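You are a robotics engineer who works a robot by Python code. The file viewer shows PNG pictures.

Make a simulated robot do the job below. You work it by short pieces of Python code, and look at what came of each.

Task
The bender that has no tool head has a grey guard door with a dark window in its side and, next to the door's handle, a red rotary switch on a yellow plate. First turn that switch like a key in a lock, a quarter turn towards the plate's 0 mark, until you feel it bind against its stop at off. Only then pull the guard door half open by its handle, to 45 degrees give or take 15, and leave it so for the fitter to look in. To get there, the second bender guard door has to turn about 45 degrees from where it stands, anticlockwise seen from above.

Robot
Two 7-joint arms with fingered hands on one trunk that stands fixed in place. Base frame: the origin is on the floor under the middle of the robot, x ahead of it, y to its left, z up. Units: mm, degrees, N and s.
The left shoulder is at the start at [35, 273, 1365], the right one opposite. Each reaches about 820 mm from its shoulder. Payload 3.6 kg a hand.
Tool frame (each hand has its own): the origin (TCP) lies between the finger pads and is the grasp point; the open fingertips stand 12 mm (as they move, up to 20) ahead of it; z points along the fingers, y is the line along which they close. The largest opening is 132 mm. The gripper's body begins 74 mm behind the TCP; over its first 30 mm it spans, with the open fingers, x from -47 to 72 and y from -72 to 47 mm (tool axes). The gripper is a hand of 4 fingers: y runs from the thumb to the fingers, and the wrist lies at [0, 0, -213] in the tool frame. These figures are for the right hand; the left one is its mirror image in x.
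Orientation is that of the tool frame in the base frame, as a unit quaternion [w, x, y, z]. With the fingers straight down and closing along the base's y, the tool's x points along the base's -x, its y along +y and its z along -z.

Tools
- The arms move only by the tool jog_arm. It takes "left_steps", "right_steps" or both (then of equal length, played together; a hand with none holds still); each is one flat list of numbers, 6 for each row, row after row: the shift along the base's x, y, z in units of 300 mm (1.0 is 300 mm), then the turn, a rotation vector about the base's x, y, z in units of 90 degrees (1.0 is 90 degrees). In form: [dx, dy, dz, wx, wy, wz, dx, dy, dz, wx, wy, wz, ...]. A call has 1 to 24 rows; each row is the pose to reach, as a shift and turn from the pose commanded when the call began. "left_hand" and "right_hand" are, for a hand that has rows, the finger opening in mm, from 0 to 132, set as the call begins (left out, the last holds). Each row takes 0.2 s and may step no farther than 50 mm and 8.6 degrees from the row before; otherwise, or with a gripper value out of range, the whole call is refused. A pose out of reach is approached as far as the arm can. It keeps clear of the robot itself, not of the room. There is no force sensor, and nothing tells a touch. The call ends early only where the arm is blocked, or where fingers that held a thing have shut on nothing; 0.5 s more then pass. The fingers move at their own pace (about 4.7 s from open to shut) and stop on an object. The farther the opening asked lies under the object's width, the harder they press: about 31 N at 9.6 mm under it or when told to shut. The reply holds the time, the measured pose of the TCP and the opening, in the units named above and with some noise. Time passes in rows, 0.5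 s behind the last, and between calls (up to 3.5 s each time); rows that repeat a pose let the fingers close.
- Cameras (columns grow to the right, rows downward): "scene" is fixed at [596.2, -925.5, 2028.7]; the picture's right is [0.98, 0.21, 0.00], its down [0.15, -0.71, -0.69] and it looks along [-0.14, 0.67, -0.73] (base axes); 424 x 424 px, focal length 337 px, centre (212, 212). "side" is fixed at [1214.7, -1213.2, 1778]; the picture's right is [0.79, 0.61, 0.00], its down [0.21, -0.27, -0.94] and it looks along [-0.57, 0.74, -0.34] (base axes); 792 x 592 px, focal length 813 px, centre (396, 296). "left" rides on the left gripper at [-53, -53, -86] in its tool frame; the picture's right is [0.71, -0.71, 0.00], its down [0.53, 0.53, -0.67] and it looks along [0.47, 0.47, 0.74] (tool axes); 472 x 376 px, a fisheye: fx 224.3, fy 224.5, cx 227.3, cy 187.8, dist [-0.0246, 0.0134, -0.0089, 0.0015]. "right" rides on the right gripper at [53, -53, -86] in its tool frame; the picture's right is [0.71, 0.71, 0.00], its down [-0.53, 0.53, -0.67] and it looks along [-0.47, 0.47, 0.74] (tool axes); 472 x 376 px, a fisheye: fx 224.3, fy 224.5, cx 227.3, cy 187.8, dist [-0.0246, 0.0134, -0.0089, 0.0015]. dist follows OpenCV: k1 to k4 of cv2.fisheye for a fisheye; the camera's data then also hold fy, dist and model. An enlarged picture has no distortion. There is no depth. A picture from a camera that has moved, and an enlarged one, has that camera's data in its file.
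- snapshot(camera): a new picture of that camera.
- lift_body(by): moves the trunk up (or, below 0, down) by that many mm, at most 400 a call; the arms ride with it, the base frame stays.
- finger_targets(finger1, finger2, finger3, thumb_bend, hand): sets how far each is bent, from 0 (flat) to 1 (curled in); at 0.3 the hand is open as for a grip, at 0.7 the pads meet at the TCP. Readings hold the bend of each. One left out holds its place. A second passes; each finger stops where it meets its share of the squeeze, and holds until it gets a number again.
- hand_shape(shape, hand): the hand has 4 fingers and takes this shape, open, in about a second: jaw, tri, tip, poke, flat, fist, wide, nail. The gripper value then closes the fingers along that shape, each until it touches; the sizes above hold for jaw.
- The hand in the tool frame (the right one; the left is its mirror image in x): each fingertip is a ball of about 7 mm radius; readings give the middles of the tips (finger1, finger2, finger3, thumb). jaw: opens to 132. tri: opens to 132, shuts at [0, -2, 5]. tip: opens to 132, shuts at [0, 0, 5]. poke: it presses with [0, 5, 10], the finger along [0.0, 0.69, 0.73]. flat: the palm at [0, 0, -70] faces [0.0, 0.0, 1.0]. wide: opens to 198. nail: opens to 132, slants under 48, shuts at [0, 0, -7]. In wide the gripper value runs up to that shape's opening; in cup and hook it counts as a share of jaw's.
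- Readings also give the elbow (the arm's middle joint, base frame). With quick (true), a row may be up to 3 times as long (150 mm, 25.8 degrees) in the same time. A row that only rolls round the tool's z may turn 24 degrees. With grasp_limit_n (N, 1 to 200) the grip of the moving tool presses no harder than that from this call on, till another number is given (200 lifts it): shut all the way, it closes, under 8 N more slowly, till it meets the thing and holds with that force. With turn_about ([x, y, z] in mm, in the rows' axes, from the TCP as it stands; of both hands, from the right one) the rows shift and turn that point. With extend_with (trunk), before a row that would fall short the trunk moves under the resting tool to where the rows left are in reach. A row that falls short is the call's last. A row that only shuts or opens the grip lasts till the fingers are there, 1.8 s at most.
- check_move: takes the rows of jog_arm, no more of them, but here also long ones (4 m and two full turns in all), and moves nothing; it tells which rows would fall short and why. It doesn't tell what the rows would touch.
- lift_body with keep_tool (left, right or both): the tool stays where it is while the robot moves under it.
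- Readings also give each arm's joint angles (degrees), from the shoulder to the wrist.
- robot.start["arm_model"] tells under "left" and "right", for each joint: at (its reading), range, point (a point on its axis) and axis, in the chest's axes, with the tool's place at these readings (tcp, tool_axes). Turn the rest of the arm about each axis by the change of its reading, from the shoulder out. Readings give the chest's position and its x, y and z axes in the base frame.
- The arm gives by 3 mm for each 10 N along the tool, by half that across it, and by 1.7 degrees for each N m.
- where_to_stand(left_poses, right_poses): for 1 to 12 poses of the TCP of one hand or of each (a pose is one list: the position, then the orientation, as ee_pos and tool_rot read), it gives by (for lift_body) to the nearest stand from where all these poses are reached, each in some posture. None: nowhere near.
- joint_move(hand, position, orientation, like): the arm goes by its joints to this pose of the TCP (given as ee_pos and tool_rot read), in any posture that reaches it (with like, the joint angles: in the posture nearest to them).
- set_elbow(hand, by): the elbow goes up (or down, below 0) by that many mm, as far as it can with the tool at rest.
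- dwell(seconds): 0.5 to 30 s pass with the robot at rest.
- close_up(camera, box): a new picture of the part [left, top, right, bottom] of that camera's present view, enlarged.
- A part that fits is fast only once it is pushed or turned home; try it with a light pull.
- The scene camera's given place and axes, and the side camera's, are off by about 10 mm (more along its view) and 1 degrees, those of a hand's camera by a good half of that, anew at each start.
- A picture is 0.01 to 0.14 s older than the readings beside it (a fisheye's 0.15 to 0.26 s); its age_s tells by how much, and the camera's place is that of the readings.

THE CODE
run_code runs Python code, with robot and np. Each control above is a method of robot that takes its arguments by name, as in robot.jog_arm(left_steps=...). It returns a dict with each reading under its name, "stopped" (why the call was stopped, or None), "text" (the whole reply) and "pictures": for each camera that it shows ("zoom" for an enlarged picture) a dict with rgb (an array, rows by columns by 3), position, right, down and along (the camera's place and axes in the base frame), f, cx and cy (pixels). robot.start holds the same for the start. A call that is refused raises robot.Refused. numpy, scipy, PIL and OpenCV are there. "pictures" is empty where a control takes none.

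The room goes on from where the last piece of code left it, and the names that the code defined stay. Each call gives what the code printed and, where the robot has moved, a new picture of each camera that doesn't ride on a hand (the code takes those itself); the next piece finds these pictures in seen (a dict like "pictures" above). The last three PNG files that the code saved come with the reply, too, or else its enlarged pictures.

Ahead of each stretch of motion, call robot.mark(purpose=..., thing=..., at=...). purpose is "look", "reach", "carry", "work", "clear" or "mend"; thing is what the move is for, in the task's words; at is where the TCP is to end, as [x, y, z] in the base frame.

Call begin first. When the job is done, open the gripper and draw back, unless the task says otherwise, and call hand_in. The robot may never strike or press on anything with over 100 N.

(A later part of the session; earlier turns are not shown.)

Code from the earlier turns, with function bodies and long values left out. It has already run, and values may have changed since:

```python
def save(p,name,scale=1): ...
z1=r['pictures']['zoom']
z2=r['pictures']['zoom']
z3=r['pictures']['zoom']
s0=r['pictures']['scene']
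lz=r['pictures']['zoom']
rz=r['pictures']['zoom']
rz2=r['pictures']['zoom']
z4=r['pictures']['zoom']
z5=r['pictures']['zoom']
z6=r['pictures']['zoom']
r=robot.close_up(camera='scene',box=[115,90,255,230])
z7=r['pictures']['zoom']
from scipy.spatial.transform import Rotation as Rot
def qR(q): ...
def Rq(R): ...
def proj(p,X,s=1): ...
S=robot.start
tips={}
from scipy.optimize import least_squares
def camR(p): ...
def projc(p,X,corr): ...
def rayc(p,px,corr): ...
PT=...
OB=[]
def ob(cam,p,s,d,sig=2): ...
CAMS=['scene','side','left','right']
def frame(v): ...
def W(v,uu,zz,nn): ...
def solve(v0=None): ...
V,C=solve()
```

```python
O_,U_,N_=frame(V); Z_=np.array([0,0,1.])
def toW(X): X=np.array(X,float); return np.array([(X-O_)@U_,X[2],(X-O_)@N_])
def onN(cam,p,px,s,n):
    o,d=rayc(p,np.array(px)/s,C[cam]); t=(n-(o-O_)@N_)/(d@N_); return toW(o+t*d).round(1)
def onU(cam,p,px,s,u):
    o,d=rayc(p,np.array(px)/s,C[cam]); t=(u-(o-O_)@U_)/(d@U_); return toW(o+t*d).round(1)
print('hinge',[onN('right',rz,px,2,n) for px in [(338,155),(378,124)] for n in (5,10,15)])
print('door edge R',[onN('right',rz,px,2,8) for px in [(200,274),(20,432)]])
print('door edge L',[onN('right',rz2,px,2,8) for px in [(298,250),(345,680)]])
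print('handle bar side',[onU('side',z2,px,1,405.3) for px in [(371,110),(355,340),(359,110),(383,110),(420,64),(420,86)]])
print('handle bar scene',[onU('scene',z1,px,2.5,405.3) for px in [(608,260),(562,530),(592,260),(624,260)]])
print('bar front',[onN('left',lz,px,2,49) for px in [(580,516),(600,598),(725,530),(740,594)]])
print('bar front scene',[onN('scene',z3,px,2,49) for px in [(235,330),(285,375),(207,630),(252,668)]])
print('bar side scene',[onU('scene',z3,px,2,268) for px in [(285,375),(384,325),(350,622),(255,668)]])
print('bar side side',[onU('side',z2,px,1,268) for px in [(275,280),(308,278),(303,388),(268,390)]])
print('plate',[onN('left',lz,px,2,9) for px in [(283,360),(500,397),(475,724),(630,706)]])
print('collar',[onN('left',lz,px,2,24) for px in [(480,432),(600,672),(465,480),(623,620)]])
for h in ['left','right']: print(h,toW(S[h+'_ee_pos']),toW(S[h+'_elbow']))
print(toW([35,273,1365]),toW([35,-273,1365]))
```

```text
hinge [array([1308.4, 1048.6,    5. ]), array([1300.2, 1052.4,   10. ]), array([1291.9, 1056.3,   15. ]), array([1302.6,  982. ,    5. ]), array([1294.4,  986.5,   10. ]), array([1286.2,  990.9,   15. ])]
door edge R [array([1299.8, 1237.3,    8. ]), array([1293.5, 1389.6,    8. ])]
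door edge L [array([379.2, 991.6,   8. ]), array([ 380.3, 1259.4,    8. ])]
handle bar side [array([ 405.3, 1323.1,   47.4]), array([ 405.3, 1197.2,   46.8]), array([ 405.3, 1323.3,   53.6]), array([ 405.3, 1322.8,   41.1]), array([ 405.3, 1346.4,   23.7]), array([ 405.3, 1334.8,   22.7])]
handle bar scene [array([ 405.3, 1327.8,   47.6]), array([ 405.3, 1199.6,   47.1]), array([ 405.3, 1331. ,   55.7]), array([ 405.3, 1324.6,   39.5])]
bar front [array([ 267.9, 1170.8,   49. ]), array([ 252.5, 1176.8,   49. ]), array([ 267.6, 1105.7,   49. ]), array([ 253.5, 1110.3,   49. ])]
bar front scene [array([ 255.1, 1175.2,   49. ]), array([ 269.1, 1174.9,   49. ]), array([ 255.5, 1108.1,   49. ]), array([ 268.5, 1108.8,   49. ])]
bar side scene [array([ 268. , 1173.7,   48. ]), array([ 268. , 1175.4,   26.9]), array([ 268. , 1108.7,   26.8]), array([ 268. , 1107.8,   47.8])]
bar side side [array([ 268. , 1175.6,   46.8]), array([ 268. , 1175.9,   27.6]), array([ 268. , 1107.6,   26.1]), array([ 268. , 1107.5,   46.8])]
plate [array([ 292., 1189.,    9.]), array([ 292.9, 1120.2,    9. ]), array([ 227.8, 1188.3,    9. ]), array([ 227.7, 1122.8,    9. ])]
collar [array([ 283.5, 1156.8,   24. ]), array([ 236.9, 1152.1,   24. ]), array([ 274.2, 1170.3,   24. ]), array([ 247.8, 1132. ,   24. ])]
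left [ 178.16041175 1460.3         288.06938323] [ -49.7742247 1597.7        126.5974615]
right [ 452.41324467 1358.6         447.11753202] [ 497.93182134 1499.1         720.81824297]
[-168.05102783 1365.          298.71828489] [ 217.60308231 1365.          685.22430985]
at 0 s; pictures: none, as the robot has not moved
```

```python
def Wp(u,z,n): return O_+U_*u+N_*n+Z_*z
def rv(a,deg): return Rot.from_rotvec(np.array(a)*np.radians(deg)).as_matrix()
P0=np.array(S['right_ee_pos']); R0=qR(S['right_tool_rot'])
cmdP,cmdR=P0.copy(),R0.copy()
def toolR(zdir,camdir):
    z=np.array(zdir,float); c=np.array(camdir,float); s=np.cross(z,c)
    x=(c+s)/np.sqrt(2); y=np.cross(z,x); return np.array([x,y,z]).T
Rsw=toolR(-N_,-Z_); Roff=rv(N_,90)@Rsw
def rows(poses,P=None,R=None):
    P=cmdP if P is None else P; R=cmdR if R is None else R
    out=[]
    for p,r in poses: out+=list((p-P)/300)+list(np.degrees(Rot.from_matrix(r@R.T).as_rotvec())/90)
    return [float(x) for x in out]
HU,HN=1299.,9.
def handle(a,z=1261):
    H=Wp(HU,z,HN); return H+rv(Z_,a)@(Wp(405.3,z,47)-H)
def hpose(a,yaw,dep=10,z=1261):
    R=rv(Z_,yaw)@Roff; return handle(a,z)+R[:,2]*dep,R
path=[(Wp(260.5,1151.5,130),Rsw),(Wp(260.5,1151.5,42),Rsw),(Wp(260.5,1151.5,42),Roff),(Wp(260.5,1151.5,100),Roff),hpose(0,-8,-60),hpose(0,-8)]+[hpose(a,-8+a*18/45) for a in range(5,46,5)]+[hpose(45,10,-60)]
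r=robot.check_move(right_steps=rows(path)); print(r['text'])
AM=S['arm_model']['right']
def fk(q,chest=None):
    R=np.eye(3); t=np.zeros(3); pts=[]
    for i in range(7):
        p=np.array(AM['point'][i]); a=np.array(AM['axis'][i]); a=a/np.linalg.norm(a)
        pts.append(R@p+t); Ri=rv(a,q[i]-AM['at'][i]); t=R@(p-Ri@p)+t; R=R@Ri
    cp=np.array(S['chest position']); 
    return R@np.array(AM['tcp'])+t+cp,R@np.array(AM['tool_axes']).T,np.array(pts)+cp
def ik(P,R,q0):
    lo,hi=np.array(AM['range']).T
    def f(q):
        p,r,_=fk(q); return np.r_[p-P,300*Rot.from_matrix(r@R.T).as_rotvec(),0.05*(q-q0),1.0*((q-(lo+hi)/2)/((hi-lo)/2))**6]
    s=least_squares(f,np.clip(q0,lo+.1,hi-.1),bounds=(lo,hi)); return s.x,np.linalg.norm(s.fun[:6])
def interp(a,b,t): return a[0]+(b[0]-a[0])*t, Rot.from_rotvec(Rot.from_matrix(b[1]@a[1].T).as_rotvec()*t).as_matrix()@a[1]
q=np.array(AM['at']); prev=(P0,R0)
for ps in path:
    n=int(max(np.linalg.norm(ps[0]-prev[0])/40,np.degrees(Rot.from_matrix(ps[1]@prev[1].T).magnitude())/8))+1
    for k in range(1,n+1): q,e=ik(*interp(prev,ps,k/n),q)
    prev=ps; print(ps[0].round(),q.round(),round(e,1),fk(q)[2][3].round(),fk(q)[2][5].round())
```

```text
every row is in reach
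right fingertips at the last pose, as now bent (base frame): [[394.0, -671.0, 1212.0], [310.0, -613.0, 1212.0], [310.0, -613.0, 1313.0], [395.0, -671.0, 1314.0]]
[ 458.   90. 1152.] [ 48.  24. -72. 109. -33. -43.  39.] 0.0 [ 276. -349. 1150.] [ 307.  -61. 1152.]
[ 520.  152. 1152.] [ 55.  12. -70.  87. -34. -35.  44.] 0.0 [ 295. -278. 1165.] [ 369.    1. 1152.]
[ 520.  152. 1152.] [ 81.  15. -99.  87. -33. -52. -10.] 0.0 [ 346. -255. 1285.] [ 369.    1. 1151.]
[ 479.  111. 1152.] [  79.   22. -101.  102.  -33.  -59.  -14.] 0.0 [ 347. -295. 1287.] [ 328.  -40. 1151.]
[ 571.   10. 1261.] [ 90.  41. -97. 107. -22. -50. -13.] 0.0 [ 337. -375. 1377.] [ 401. -118. 1261.]
[ 627.   52. 1261.] [ 90.  31. -95.  88. -22. -41. -11.] 0.0 [ 350. -324. 1365.] [ 457.  -76. 1261.]
[ 576.   -7. 1261.] [ 88.  45. -96. 107. -26. -45. -11.] 0.0 [ 330. -395. 1375.] [ 411. -141. 1261.]
[ 531.  -71. 1261.] [ 85.  59. -97. 121. -33. -44.  -9.] 0.0 [ 292. -463. 1379.] [ 371. -211. 1261.]
[ 492. -138. 1261.] [ 79.  74. -96. 130. -45. -38.  -3.] 0.0 [ 232. -524. 1383.] [ 336. -284. 1261.]
[ 459. -209. 1261.] [ 72.  89. -93. 133. -69. -30.  18.] 0.1 [ 155. -566. 1393.] [ 308. -359. 1261.]
[ 432. -282. 1261.] [  69.  103.  -97.  130. -105.  -32.   52.] 0.1 [  88. -581. 1415.] [ 287. -438. 1261.]
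[ 411. -357. 1261.] [  66.  111.  -99.  122. -129.  -43.   76.] 0.0 [  46. -581. 1430.] [ 272. -518. 1261.]
[ 398. -434. 1261.] [  63.  113.  -99.  108. -140.  -59.   89.] 0.0 [  33. -580. 1434.] [ 264. -599. 1261.]
[ 390. -511. 1261.] [  60.  110. -101.   90. -144.  -75.   96.] 0.0 [  46. -582. 1425.] [ 263. -681. 1261.]
[ 390. -589. 1261.] [  57.  101. -102.   63. -143.  -93.  103.] 0.0 [  84. -586. 1396.] [ 268. -763. 1261.]
[ 350. -646. 1261.] [  48.   96. -103.   44. -137. -109.  107.] 0.1 [  96. -587. 1369.] [ 228. -821. 1261.]
at 0 s; pictures: scene, side
```

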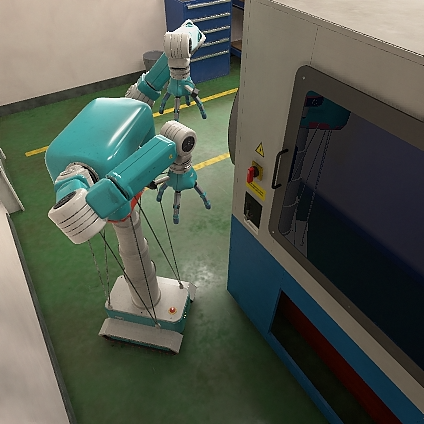

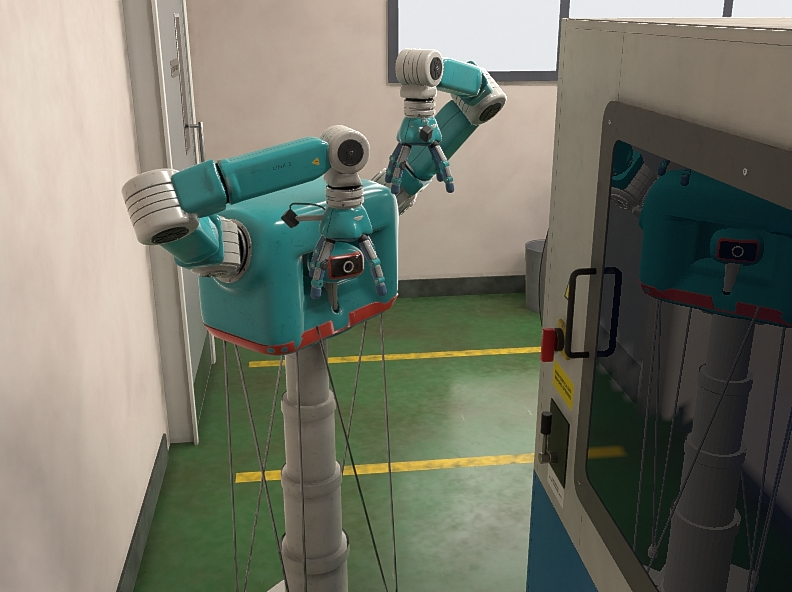

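```python
def ease(n,a=.25):
    t=np.arange(1,n+1)/n; v=1/(1-a)
    return np.where(t<a,v*t*t/(2*a),np.where(t>1-a,1-v*(1-t)**2/(2*a),v*(t-a/2)))
def line(goal,n,start=None):
    st=start or (cmdP,cmdR); return [interp(st,goal,t) for t in ease(n)]
def report(r):
    P=np.array(r['right_ee_pos']); R=qR(r['right_tool_rot'])
    print('t',r['t'],'stopped',r['stopped'],'P',P,'W',toW(P).round(1),'err',(P-cmdP).round(1),'rot err',np.degrees(Rot.from_matrix(cmdR.T@R).as_rotvec()).round(1))
    for k in ['right_gripper_width','right_bend','right_fingertips','right_joint angles','right_elbow','chest position','left_ee_pos']: print(' ',k,r.get(k))
def go(poses,**kw):
    global cmdP,cmdR,last
    r=robot.jog_arm(right_steps=rows(poses),**kw); cmdP,cmdR=poses[-1]; last=r; report(r); return r
pre=(Wp(260.5,1151.5,105),Rsw)
ps=line(pre,17)
ck=robot.check_move(right_steps=rows(ps))['text']; print(ck)
if ck.startswith('every row'):
    robot.mark(purpose='reach',thing='red rotary switch',at=[float(x) for x in Wp(260.5,1151.5,44).round()])
    r=go(ps,right_hand=70); print(r['text'])
    h1=robot.snapshot(camera='right')['pictures']['right']; save(h1,'h1.png',2)
```

```text
every row is in reach
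right fingertips at the last pose, as now bent (base frame): [[442.0, 147.0, 1102.0], [442.0, 147.0, 1204.0], [514.0, 75.0, 1204.0], [515.0, 75.0, 1101.0]]
t 4.5 stopped None P [ 475.6  108.6 1151.9] W [ 260.  1151.9  103.9] err [0.4 1.2 0.4] rot err [ 0.2  0.  -0.1]
  right_gripper_width 69.8
  right_bend [0.49, 0.49, 0.49, 0.49]
  right_fingertips [[42.2, -0.7, 4.8], [0.3, 41.8, 4.6], [-42.6, -0.3, 5.1], [-0.2, -41.6, 4.9]]
  right_joint angles [52.8, 21.4, -73.6, 103.7, -32.9, -43.3, 42.7]
  right_elbow [290.6, -326.8, 1163.8]
  chest position [1.6, -0.6, 1331.6]
  left_ee_pos [287.7, 35.8, 1460.0]
t: 4.5
left_ee_pos: [287.7, 35.8, 1460.0]
left_tool_rot: [-0.001, -0.001, 1.0, -0.001]
left_gripper_width: 131.8
left_shape: jaw
left_bend: [0.3, 0.3, 0.3, 0.3]
left_fingertips: [[-72.8, 0.1, 4.6], [-0.5, 73.2, 4.7], [73.2, 0.3, 4.6], [0.3, -73.0, 5.3]]
left_joint angles: [133.8, 42.1, -73.7, 90.7, -42.2, 101.2, -5.3]
left_elbow: [240.3, 311.3, 1597.7]
right_ee_pos: [475.6, 108.6, 1151.9]
right_tool_rot: [0.5, 0.0, 0.708, 0.499]
right_gripper_width: 69.8
right_shape: jaw
right_bend: [0.49, 0.49, 0.49, 0.49]
right_fingertips: [[42.2, -0.7, 4.8], [0.3, 41.8, 4.6], [-42.6, -0.3, 5.1], [-0.2, -41.6, 4.9]]
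right_joint angles: [52.8, 21.4, -73.6, 103.7, -32.9, -43.3, 42.7]
right_elbow: [290.6, -326.8, 1163.8]
right joints allow a turn about the tool's z of: [160.0, -200.0]
trunk travel left (down, up): [-609.0, 67.0]
chest position: [1.6, -0.6, 1331.6]
chest axes: [[1.0, 0.0001, -0.002], [-0.0001, 1.0, 0.0], [0.002, 0.0, 1.0]]
at 4 s; pictures: scene, side, h1.png
```

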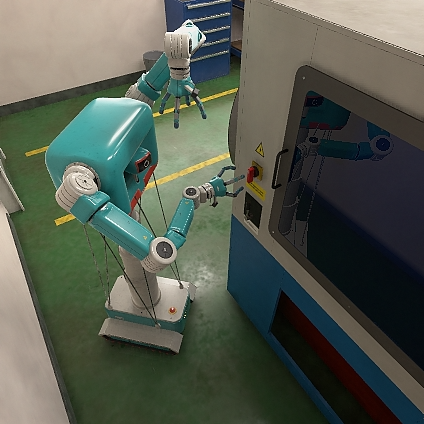

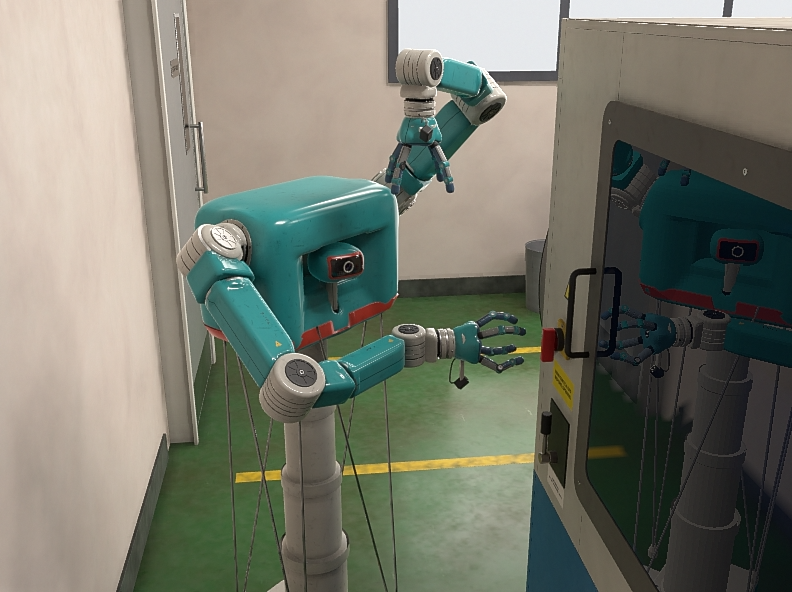

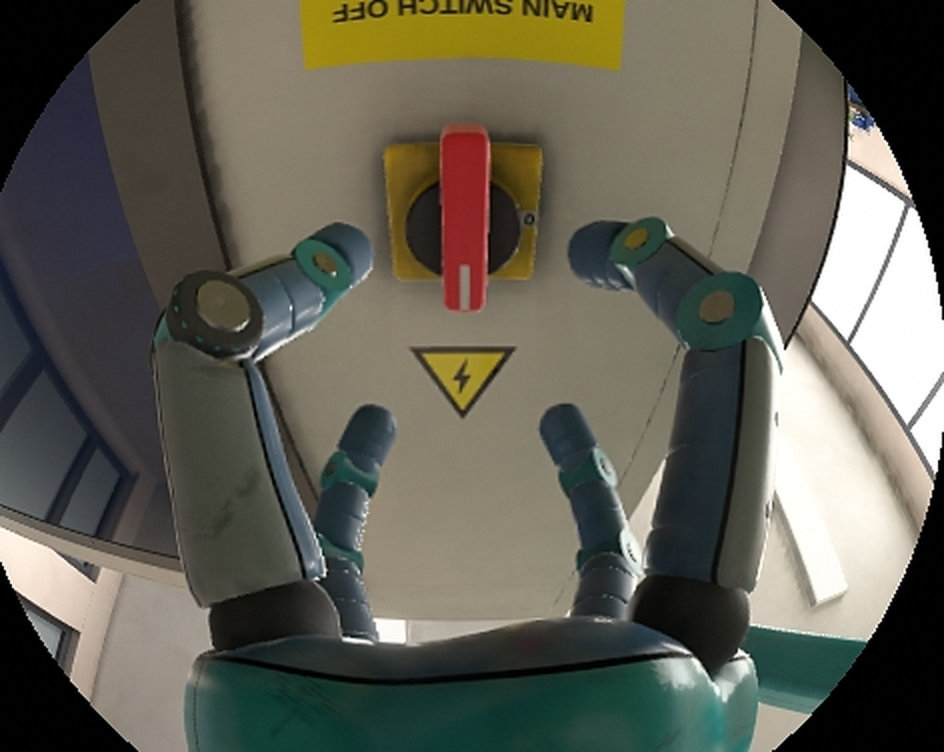

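```python
hz1=robot.close_up(camera='right',box=[130,10,340,230])['pictures']['zoom']; save(hz1,'hz1.png',2)
z8=robot.close_up(camera='side',box=[460,290,600,395])['pictures']['zoom']; save(z8,'z8.png',1.5)
def ptW(k): return W(V,*[V[s] if isinstance(s,str) else s for s in PT[k]])
for k in ['labTL','labTR','triL','triR','triT','mkT','mkB','O']: print(k,(projc(hz1,ptW(k),C['right'])*2).round())
R=qR(last['right_tool_rot'])
for i,t in enumerate(last['right_fingertips']):
    X=np.array(last['right_ee_pos'])+R@np.array(t); tips['r1',i]=X
    print(i,(projc(hz1,X,C['right'])*2).round(),(projc(z8,X,C['side'])*1.5).round())
```

```text
labTL [751. 216.]
labTR [146. 221.]
triL [524. 763.]
triR [361. 763.]
triT [442. 873.]
mkT [445. 710.]
mkB [446. 637.]
O [549. 559.]
0 [657. 610.] [453. 503.]
1 [595. 881.] [464. 271.]
2 [303. 881.] [533. 364.]
3 [253. 618.] [518. 599.]
at 4 s; pictures: hz1.png, z8.png
```

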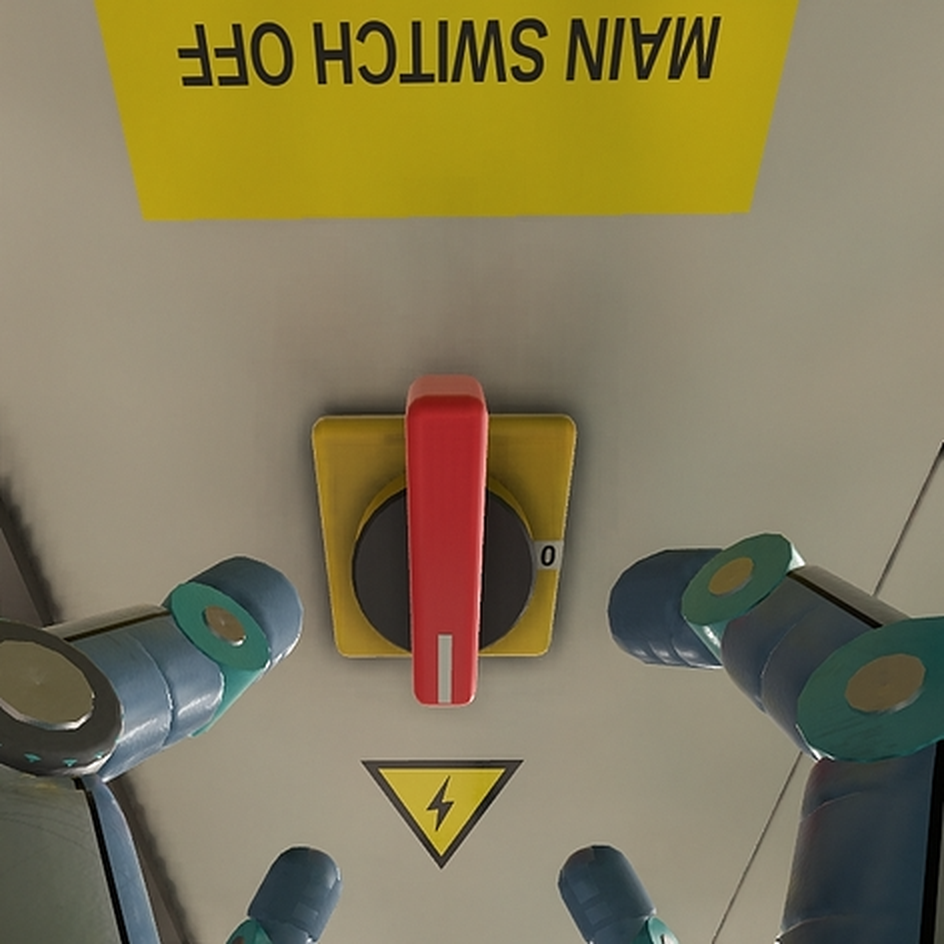

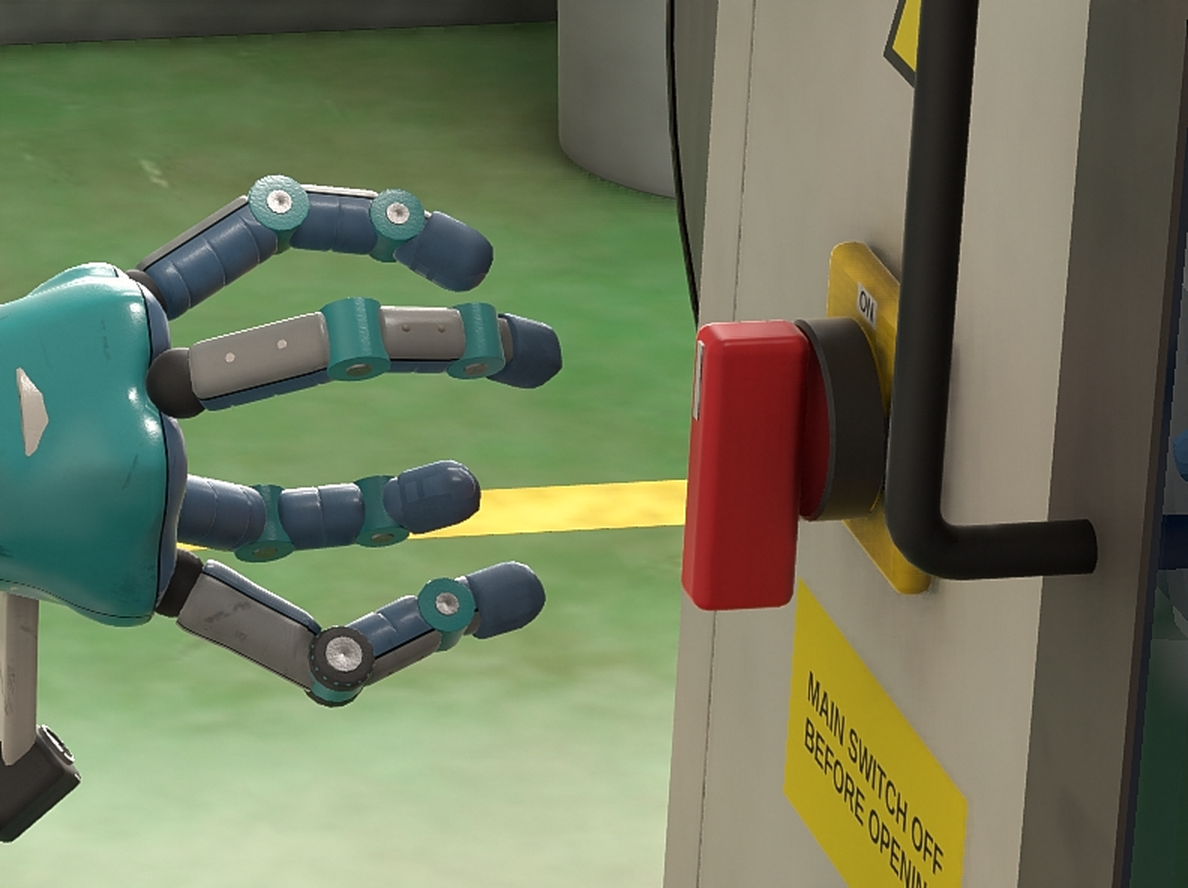

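```python
ob('right',hz1,2,{'labTL':(750,212),'labTR':(144,219),'triL':(524,760),'triR':(360,760),'triT':(441,869),'mkT':(444,703),'mkB':(445,634),'O':(548,555)},2)
ob('side',z8,1.5,{('r1',0):(450,494),('r1',1):(463,259),('r1',2):(532,354),('r1',3):(515,594)},4)
V,C=solve(V); O_,U_,N_=frame(V)
print('collar',[onN('right',hz1,px,2,24) for px in [(352,575),(535,572),(408,485),(487,487),(411,651),(480,648)]])
print('plate',[onN('right',hz1,px,2,7) for px in [(360,415),(530,415),(370,657),(520,656)]])
```

```text
{'blk_b': (840.0, 1.7), 'blk_l': (200.6, 2.8), 'blk_n': (2.2, 0.6), 'blk_r': (319.6, 2.5), 'blk_t': (989.5, 1.4), 'blue_z': (755.7, 2.2), 'door_n': (8.3, 0.9), 'edge': (103.0, 3.4), 'h_b': (1180.0, 1.5), 'h_t': (1340.2, 1.2), 'h_u': (405.4, 2.6), 'lab_b': (1020.0, 1.2), 'lab_l': (195.2, 2.6), 'lab_r': (324.9, 2.4), 'lab_t': (1079.7, 1.0), 'lev_n': (30.4, 1.1), 'lev_u': (260.4, 2.9), 'lev_z': (984.2, 1.8), 'mk_b': (1151.5, 1.0), 'mk_t': (1171.2, 1.0), 'o_u': (231.6, 2.4), 'on_z': (1178.2, 1.0), 'pl_n': (10.1, 0.5), 'scr_b': (914.5, 1.6), 'scr_l': (414.6, 2.5), 'scr_m': (839.5, 2.2), 'scr_r': (1266.0, 7.2), 'scr_t': (1599.9, 1.0), 'sw_n': (49.9, 0.4), 'sw_u': (260.2, 2.3), 'sw_z': (1149.7, 1.0), 'top_z': (1756.7, 1.4), 'tri_b': (1229.8, 0.9), 'tri_l': (230.3, 2.4), 'tri_m': (260.2, 2.4), 'tri_r': (289.9, 2.3), 'tri_t': (1289.7, 1.2), 'wh_b': (788.1, 1.8), 'wh_l': (204.1, 3.0), 'wh_r': (315.3, 2.7), 'ang': (45.0, 0.2), 'dist': (517.8, 1.2)}
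scene [-2.14  0.23 -4.33  0.69 -0.04 -0.11]
side [-2.12 -3.97  0.71  0.38 -0.47  0.  ]
left [-0.11  0.41  1.33 -0.06 -0.03 -0.03]
right [-1.24 -1.22 -2.31 -0.69 -0.74  0.28]
side labTL [ 0.3 -1.7]
rms 0.41327170504688904
collar [array([ 283.9, 1148.9,   24. ]), array([ 236.8, 1148.4,   24. ]), array([ 268.7, 1127. ,   24. ]), array([ 250.1, 1127.6,   24. ]), array([ 269.2, 1171.1,   24. ]), array([ 249.9, 1170.2,   24. ])]
plate [array([ 280.6, 1116.1,    7. ]), array([ 239.3, 1116.4,    7. ]), array([ 282.8, 1182.9,    7. ]), array([ 236.2, 1182.7,    7. ])]
at 4 s; pictures: none, as the robot has not moved
```

```python
SU,SZ=260.1,1149.5
Rsw=toolR(-N_,-Z_); Roff=rv(N_,90)@Rsw
G=Wp(SU,SZ,42)
robot.mark(purpose='reach',thing='red rotary switch',at=[float(x) for x in G.round()])
r=go(line((G,Rsw),6),right_hand=48)
if not r['stopped']:
    r=go([(G,Rsw)],right_hand=0)
hz2=robot.close_up(camera='right',box=[130,70,340,280])['pictures']['zoom']; save(hz2,'hz2.png',2)
z9=robot.close_up(camera='side',box=[460,290,600,395])['pictures']['zoom']; save(z9,'z9.png',1.5)
lz2=robot.close_up(camera='left',box=[55,10,135,80])['pictures']['zoom']; save(lz2,'lz2.png',2)
```

```text
t 6.1 stopped None P [ 519.5  152.9 1150.4] W [ 259.5 1150.4   42.5] err [-0.8  0.1  0.9] rot err [ 0.2 -0.2 -0. ]
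  right_gripper_width 47.5
  right_bend [0.56, 0.56, 0.56, 0.56]
  right_fingertips [[30.8, -0.2, 5.1], [-0.2, 30.7, 5.1], [-30.9, 0.2, 4.7], [-0.1, -30.0, 4.5]]
  right_joint angles [57.2, 12.8, -71.8, 87.2, -34.1, -36.6, 46.6]
  right_elbow [302.2, -278.8, 1172.9]
  chest position [1.5, -0.6, 1331.8]
  left_ee_pos [287.7, 35.7, 1460.1]
t 7.9 stopped None P [ 520.7  154.  1149.8] W [ 259.5 1149.8   40.9] err [0.4 1.2 0.3] rot err [-0.   0.  -0.3]
  right_gripper_width 24.0
  right_bend [0.65, 0.65, 0.64, 0.63]
  right_fingertips [[16.1, 0.4, 4.0], [0.1, 15.7, 3.8], [-16.8, 0.2, 4.5], [0.1, -15.8, 3.8]]
  right_joint angles [57.2, 12.8, -71.8, 87.0, -34.2, -36.3, 46.7]
  right_elbow [303.7, -280.0, 1170.9]
  chest position [3.0, 0.2, 1331.5]
  left_ee_pos [287.8, 36.5, 1459.5]
at 8 s; pictures: scene, side, hz2.png, z9.png, lz2.png
```

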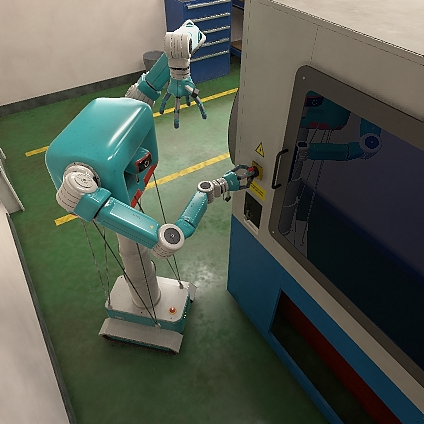

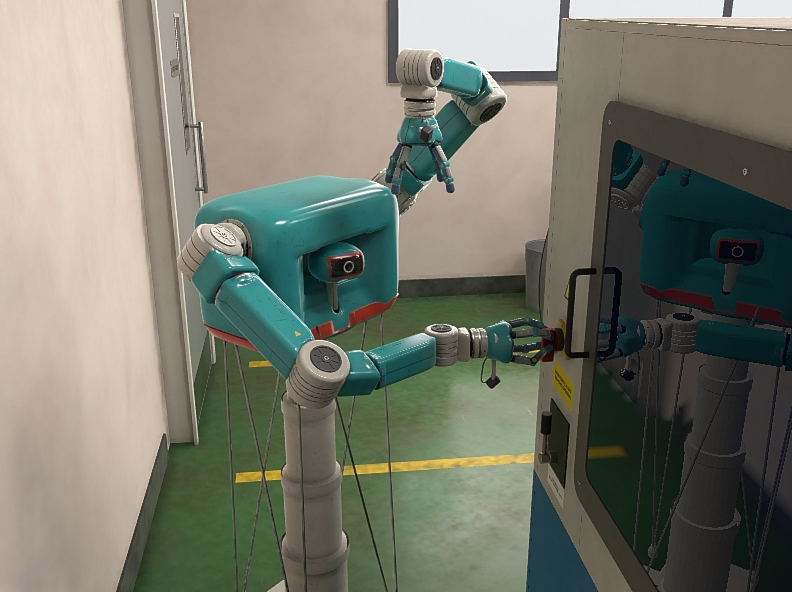

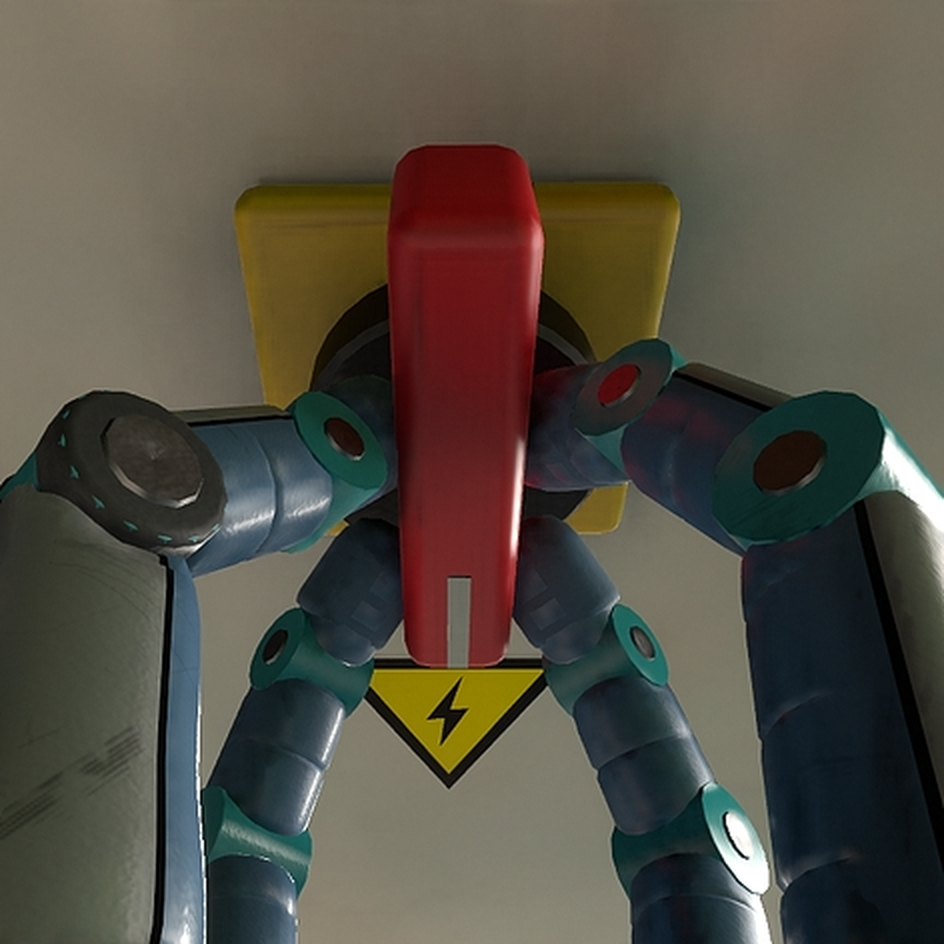

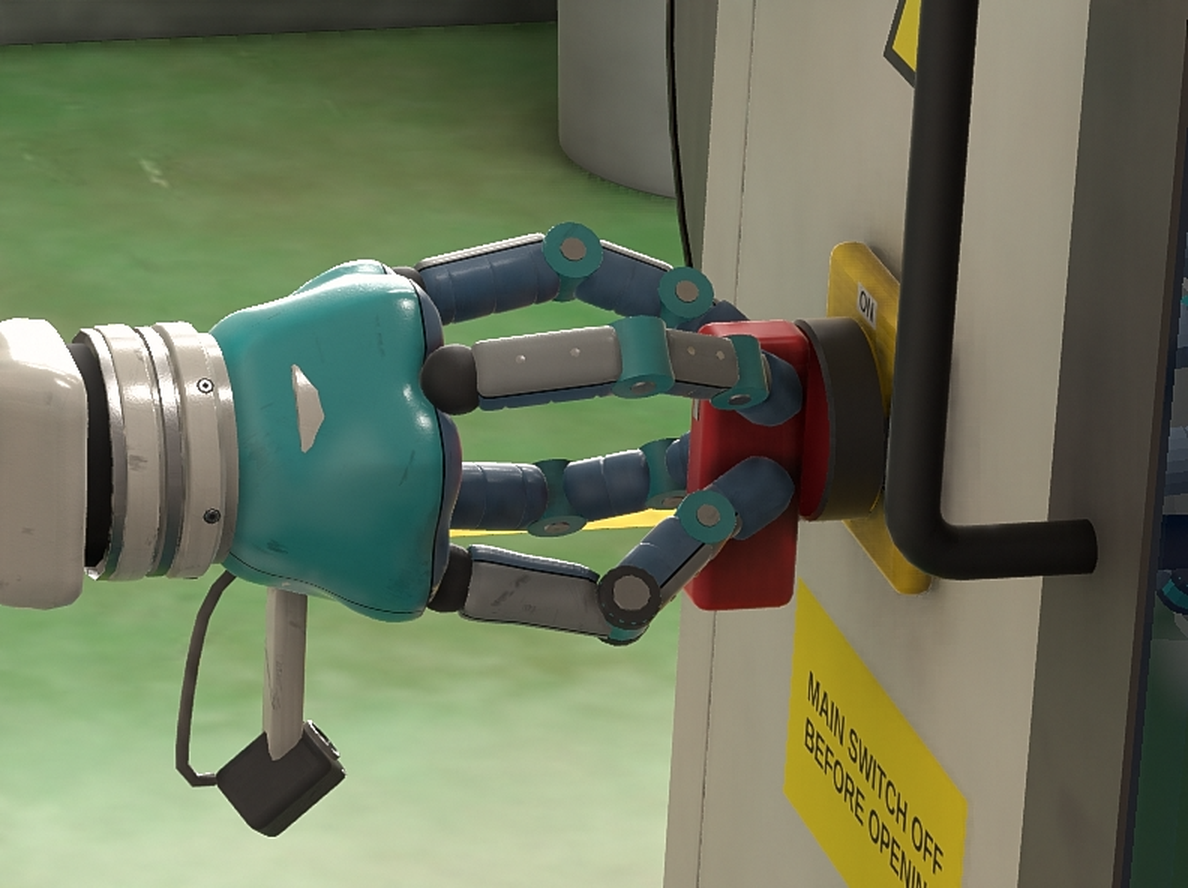

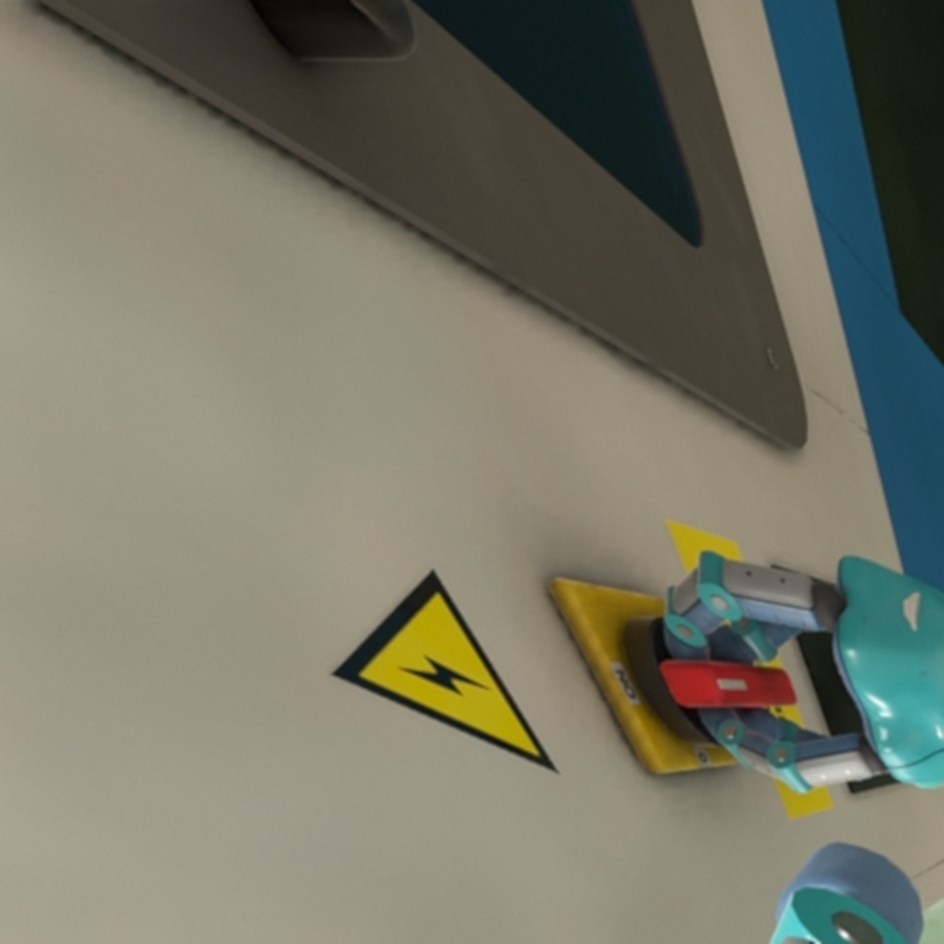

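```python
robot.mark(purpose='work',thing='red rotary switch',at=[float(x) for x in G.round()])
r=go([(G,rv(N_,93*t)@Rsw) for t in ease(15)])
hz3=robot.close_up(camera='right',box=[130,70,340,280])['pictures']['zoom']; save(hz3,'hz3.png',2)
z10=robot.close_up(camera='side',box=[460,290,600,395])['pictures']['zoom']; save(z10,'z10.png',1.5)
lz3=robot.close_up(camera='left',box=[55,15,125,75])['pictures']['zoom']; save(lz3,'lz3.png',2)
```

```text
t 11.2 stopped None P [ 520.6  154.  1149.6] W [ 259.5 1149.6   41. ] err [0.3 1.2 0.1] rot err [-0.5  0.1  1.7]
  right_gripper_width 23.8
  right_bend [0.64, 0.65, 0.64, 0.63]
  right_fingertips [[16.1, 0.4, 4.0], [0.1, 15.7, 3.8], [-16.8, 0.2, 4.5], [0.1, -15.8, 3.8]]
  right_joint angles [83.8, 14.3, -102.5, 87.4, -30.9, -53.1, -8.7]
  right_elbow [348.4, -247.3, 1298.9]
  chest position [3.4, 0.3, 1331.4]
  left_ee_pos [288.3, 36.6, 1459.5]
at 11 s; pictures: scene, side, hz3.png, z10.png, lz3.png
```

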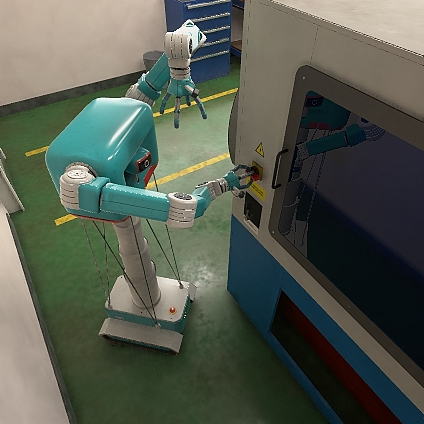

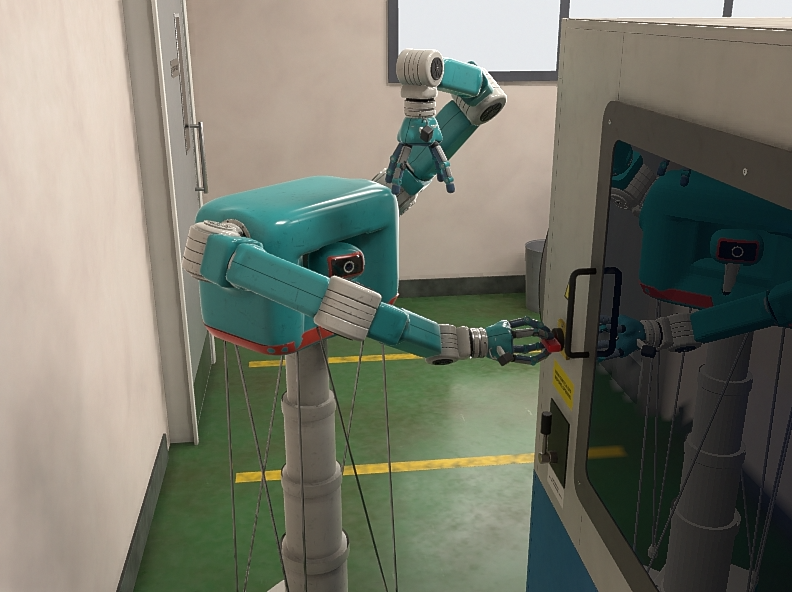

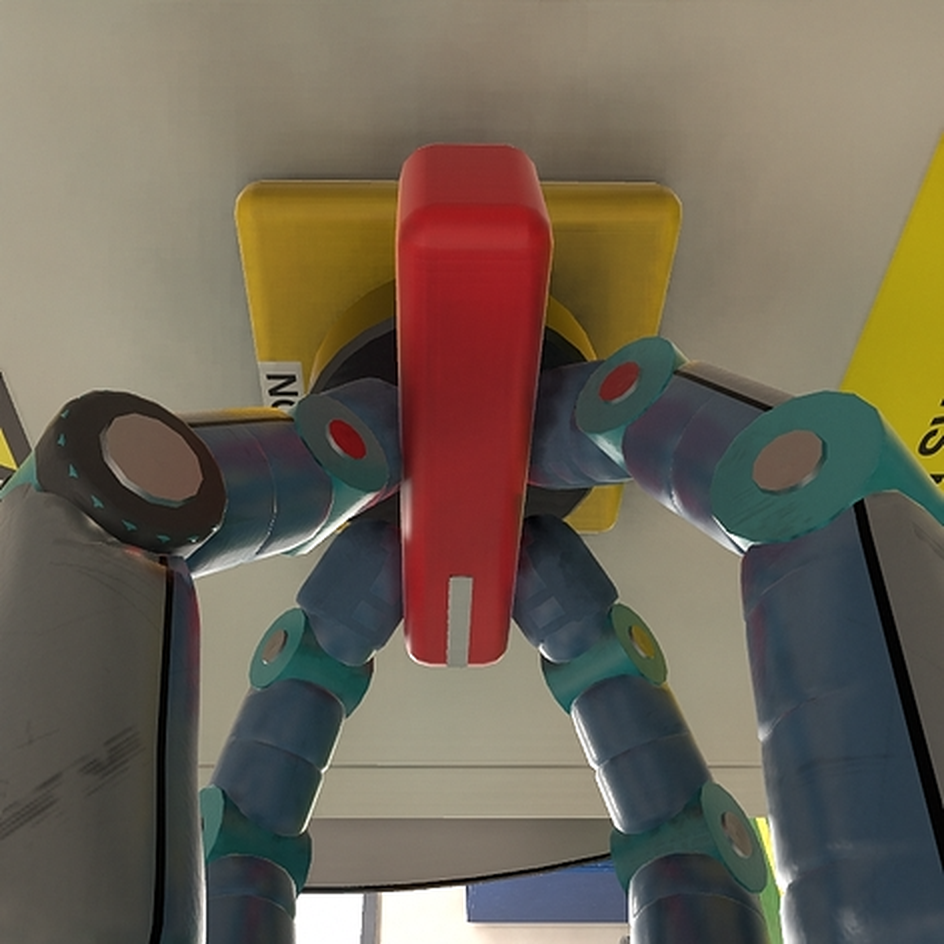

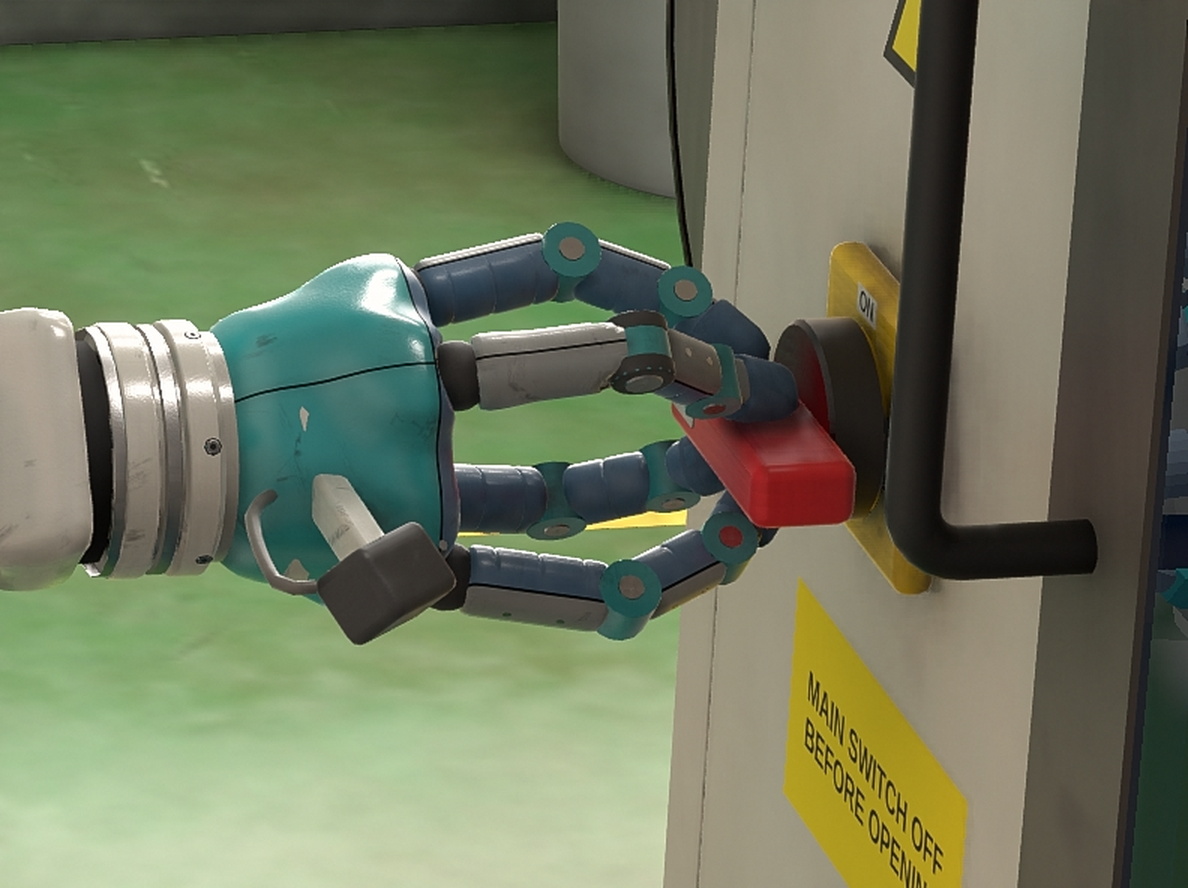

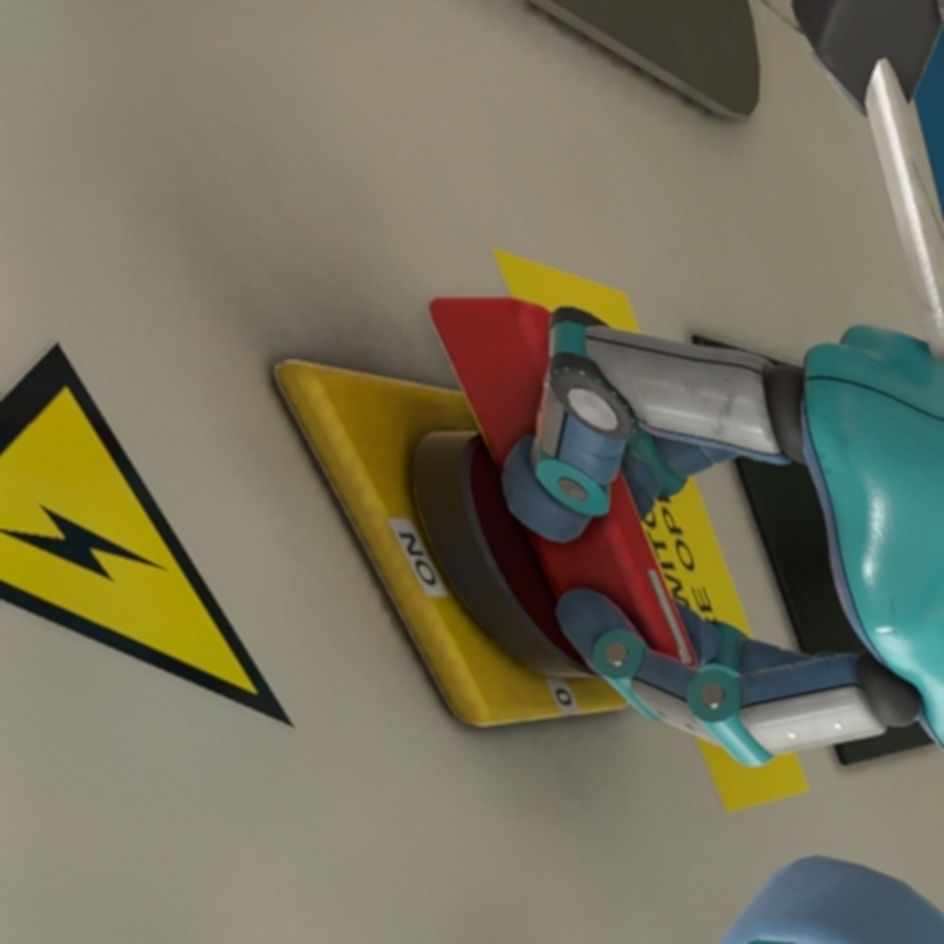

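```python
def barangle(p,verbose=True):
    im=p['rgb'].astype(float); red=(im[...,0]-im[...,1])/(im[...,0]+im[...,1]+10)
    pts=[]
    for y in list(range(125,175,3))+list(range(275,320,3)):
        xs=np.where(red[y,185:290]>0.27)[0]
        if len(xs)>20: pts.append((185+(xs[0]+xs[-1])/2+.5,y+.5))
    pts=np.array(pts); k=np.polyfit(pts[:,1],pts[:,0],1)
    def on(px,n):
        o,d=rayc(p,px,C['right']); t=(n-(o-O_)@N_)/(d@N_); return toW(o+t*d)
    a,b=[on((np.polyval(k,y),y),48) for y in (125,320)]
    d=b-a; ang=np.degrees(np.arctan2(-d[0],d[1]))
    yel=(im[...,1]-im[...,2])/(im[...,1]+im[...,2]+10); e=[]
    for x in list(range(135,190,2))+list(range(280,325,2)):
        ys=np.where(yel[70:120,x]>0.33)[0]; e.append((x+.5,70+ys[0]))
    e=np.array(e); k2=np.polyfit(e[:,0],e[:,1],1); a,b=[on((x,np.polyval(k2,x)),0) for x in (135,325)]
    d=b-a; pa=(np.degrees(np.arctan2(-d[0],d[1]))+45)%90-45
    return round(ang,2),round(pa,2),round(ang-pa,2)
print(barangle(hz2),barangle(hz3))
```

```text
(0.24, 0.01, 0.23) (90.28, 0.3, 89.99)
at 11 s; pictures: none, as the robot has not moved
```

```python
r=go([(G,rv(N_,95)@Rsw)])
hz4=robot.close_up(camera='right',box=[130,70,340,280])['pictures']['zoom']; save(hz4,'hz4.png',2)
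print(barangle(hz4))
```

```text
t 11.7 stopped None P [ 520.4  154.  1149.7] W [ 259.3 1149.7   41.1] err [0.1 1.2 0.2] rot err [-0.4  0.3  2.6]
  right_gripper_width 23.8
  right_bend [0.64, 0.65, 0.64, 0.63]
  right_fingertips [[17.5, -0.4, 4.9], [0.1, 15.7, 3.8], [-16.8, 0.2, 4.5], [-0.1, -15.1, 3.8]]
  right_joint angles [84.1, 14.3, -102.7, 87.5, -30.7, -53.4, -9.6]
  right_elbow [348.1, -246.7, 1298.7]
  chest position [3.5, 0.2, 1331.4]
  left_ee_pos [288.3, 36.5, 1459.4]
(90.43, -0.19, 90.63)
at 12 s; pictures: scene, side, hz4.png
```

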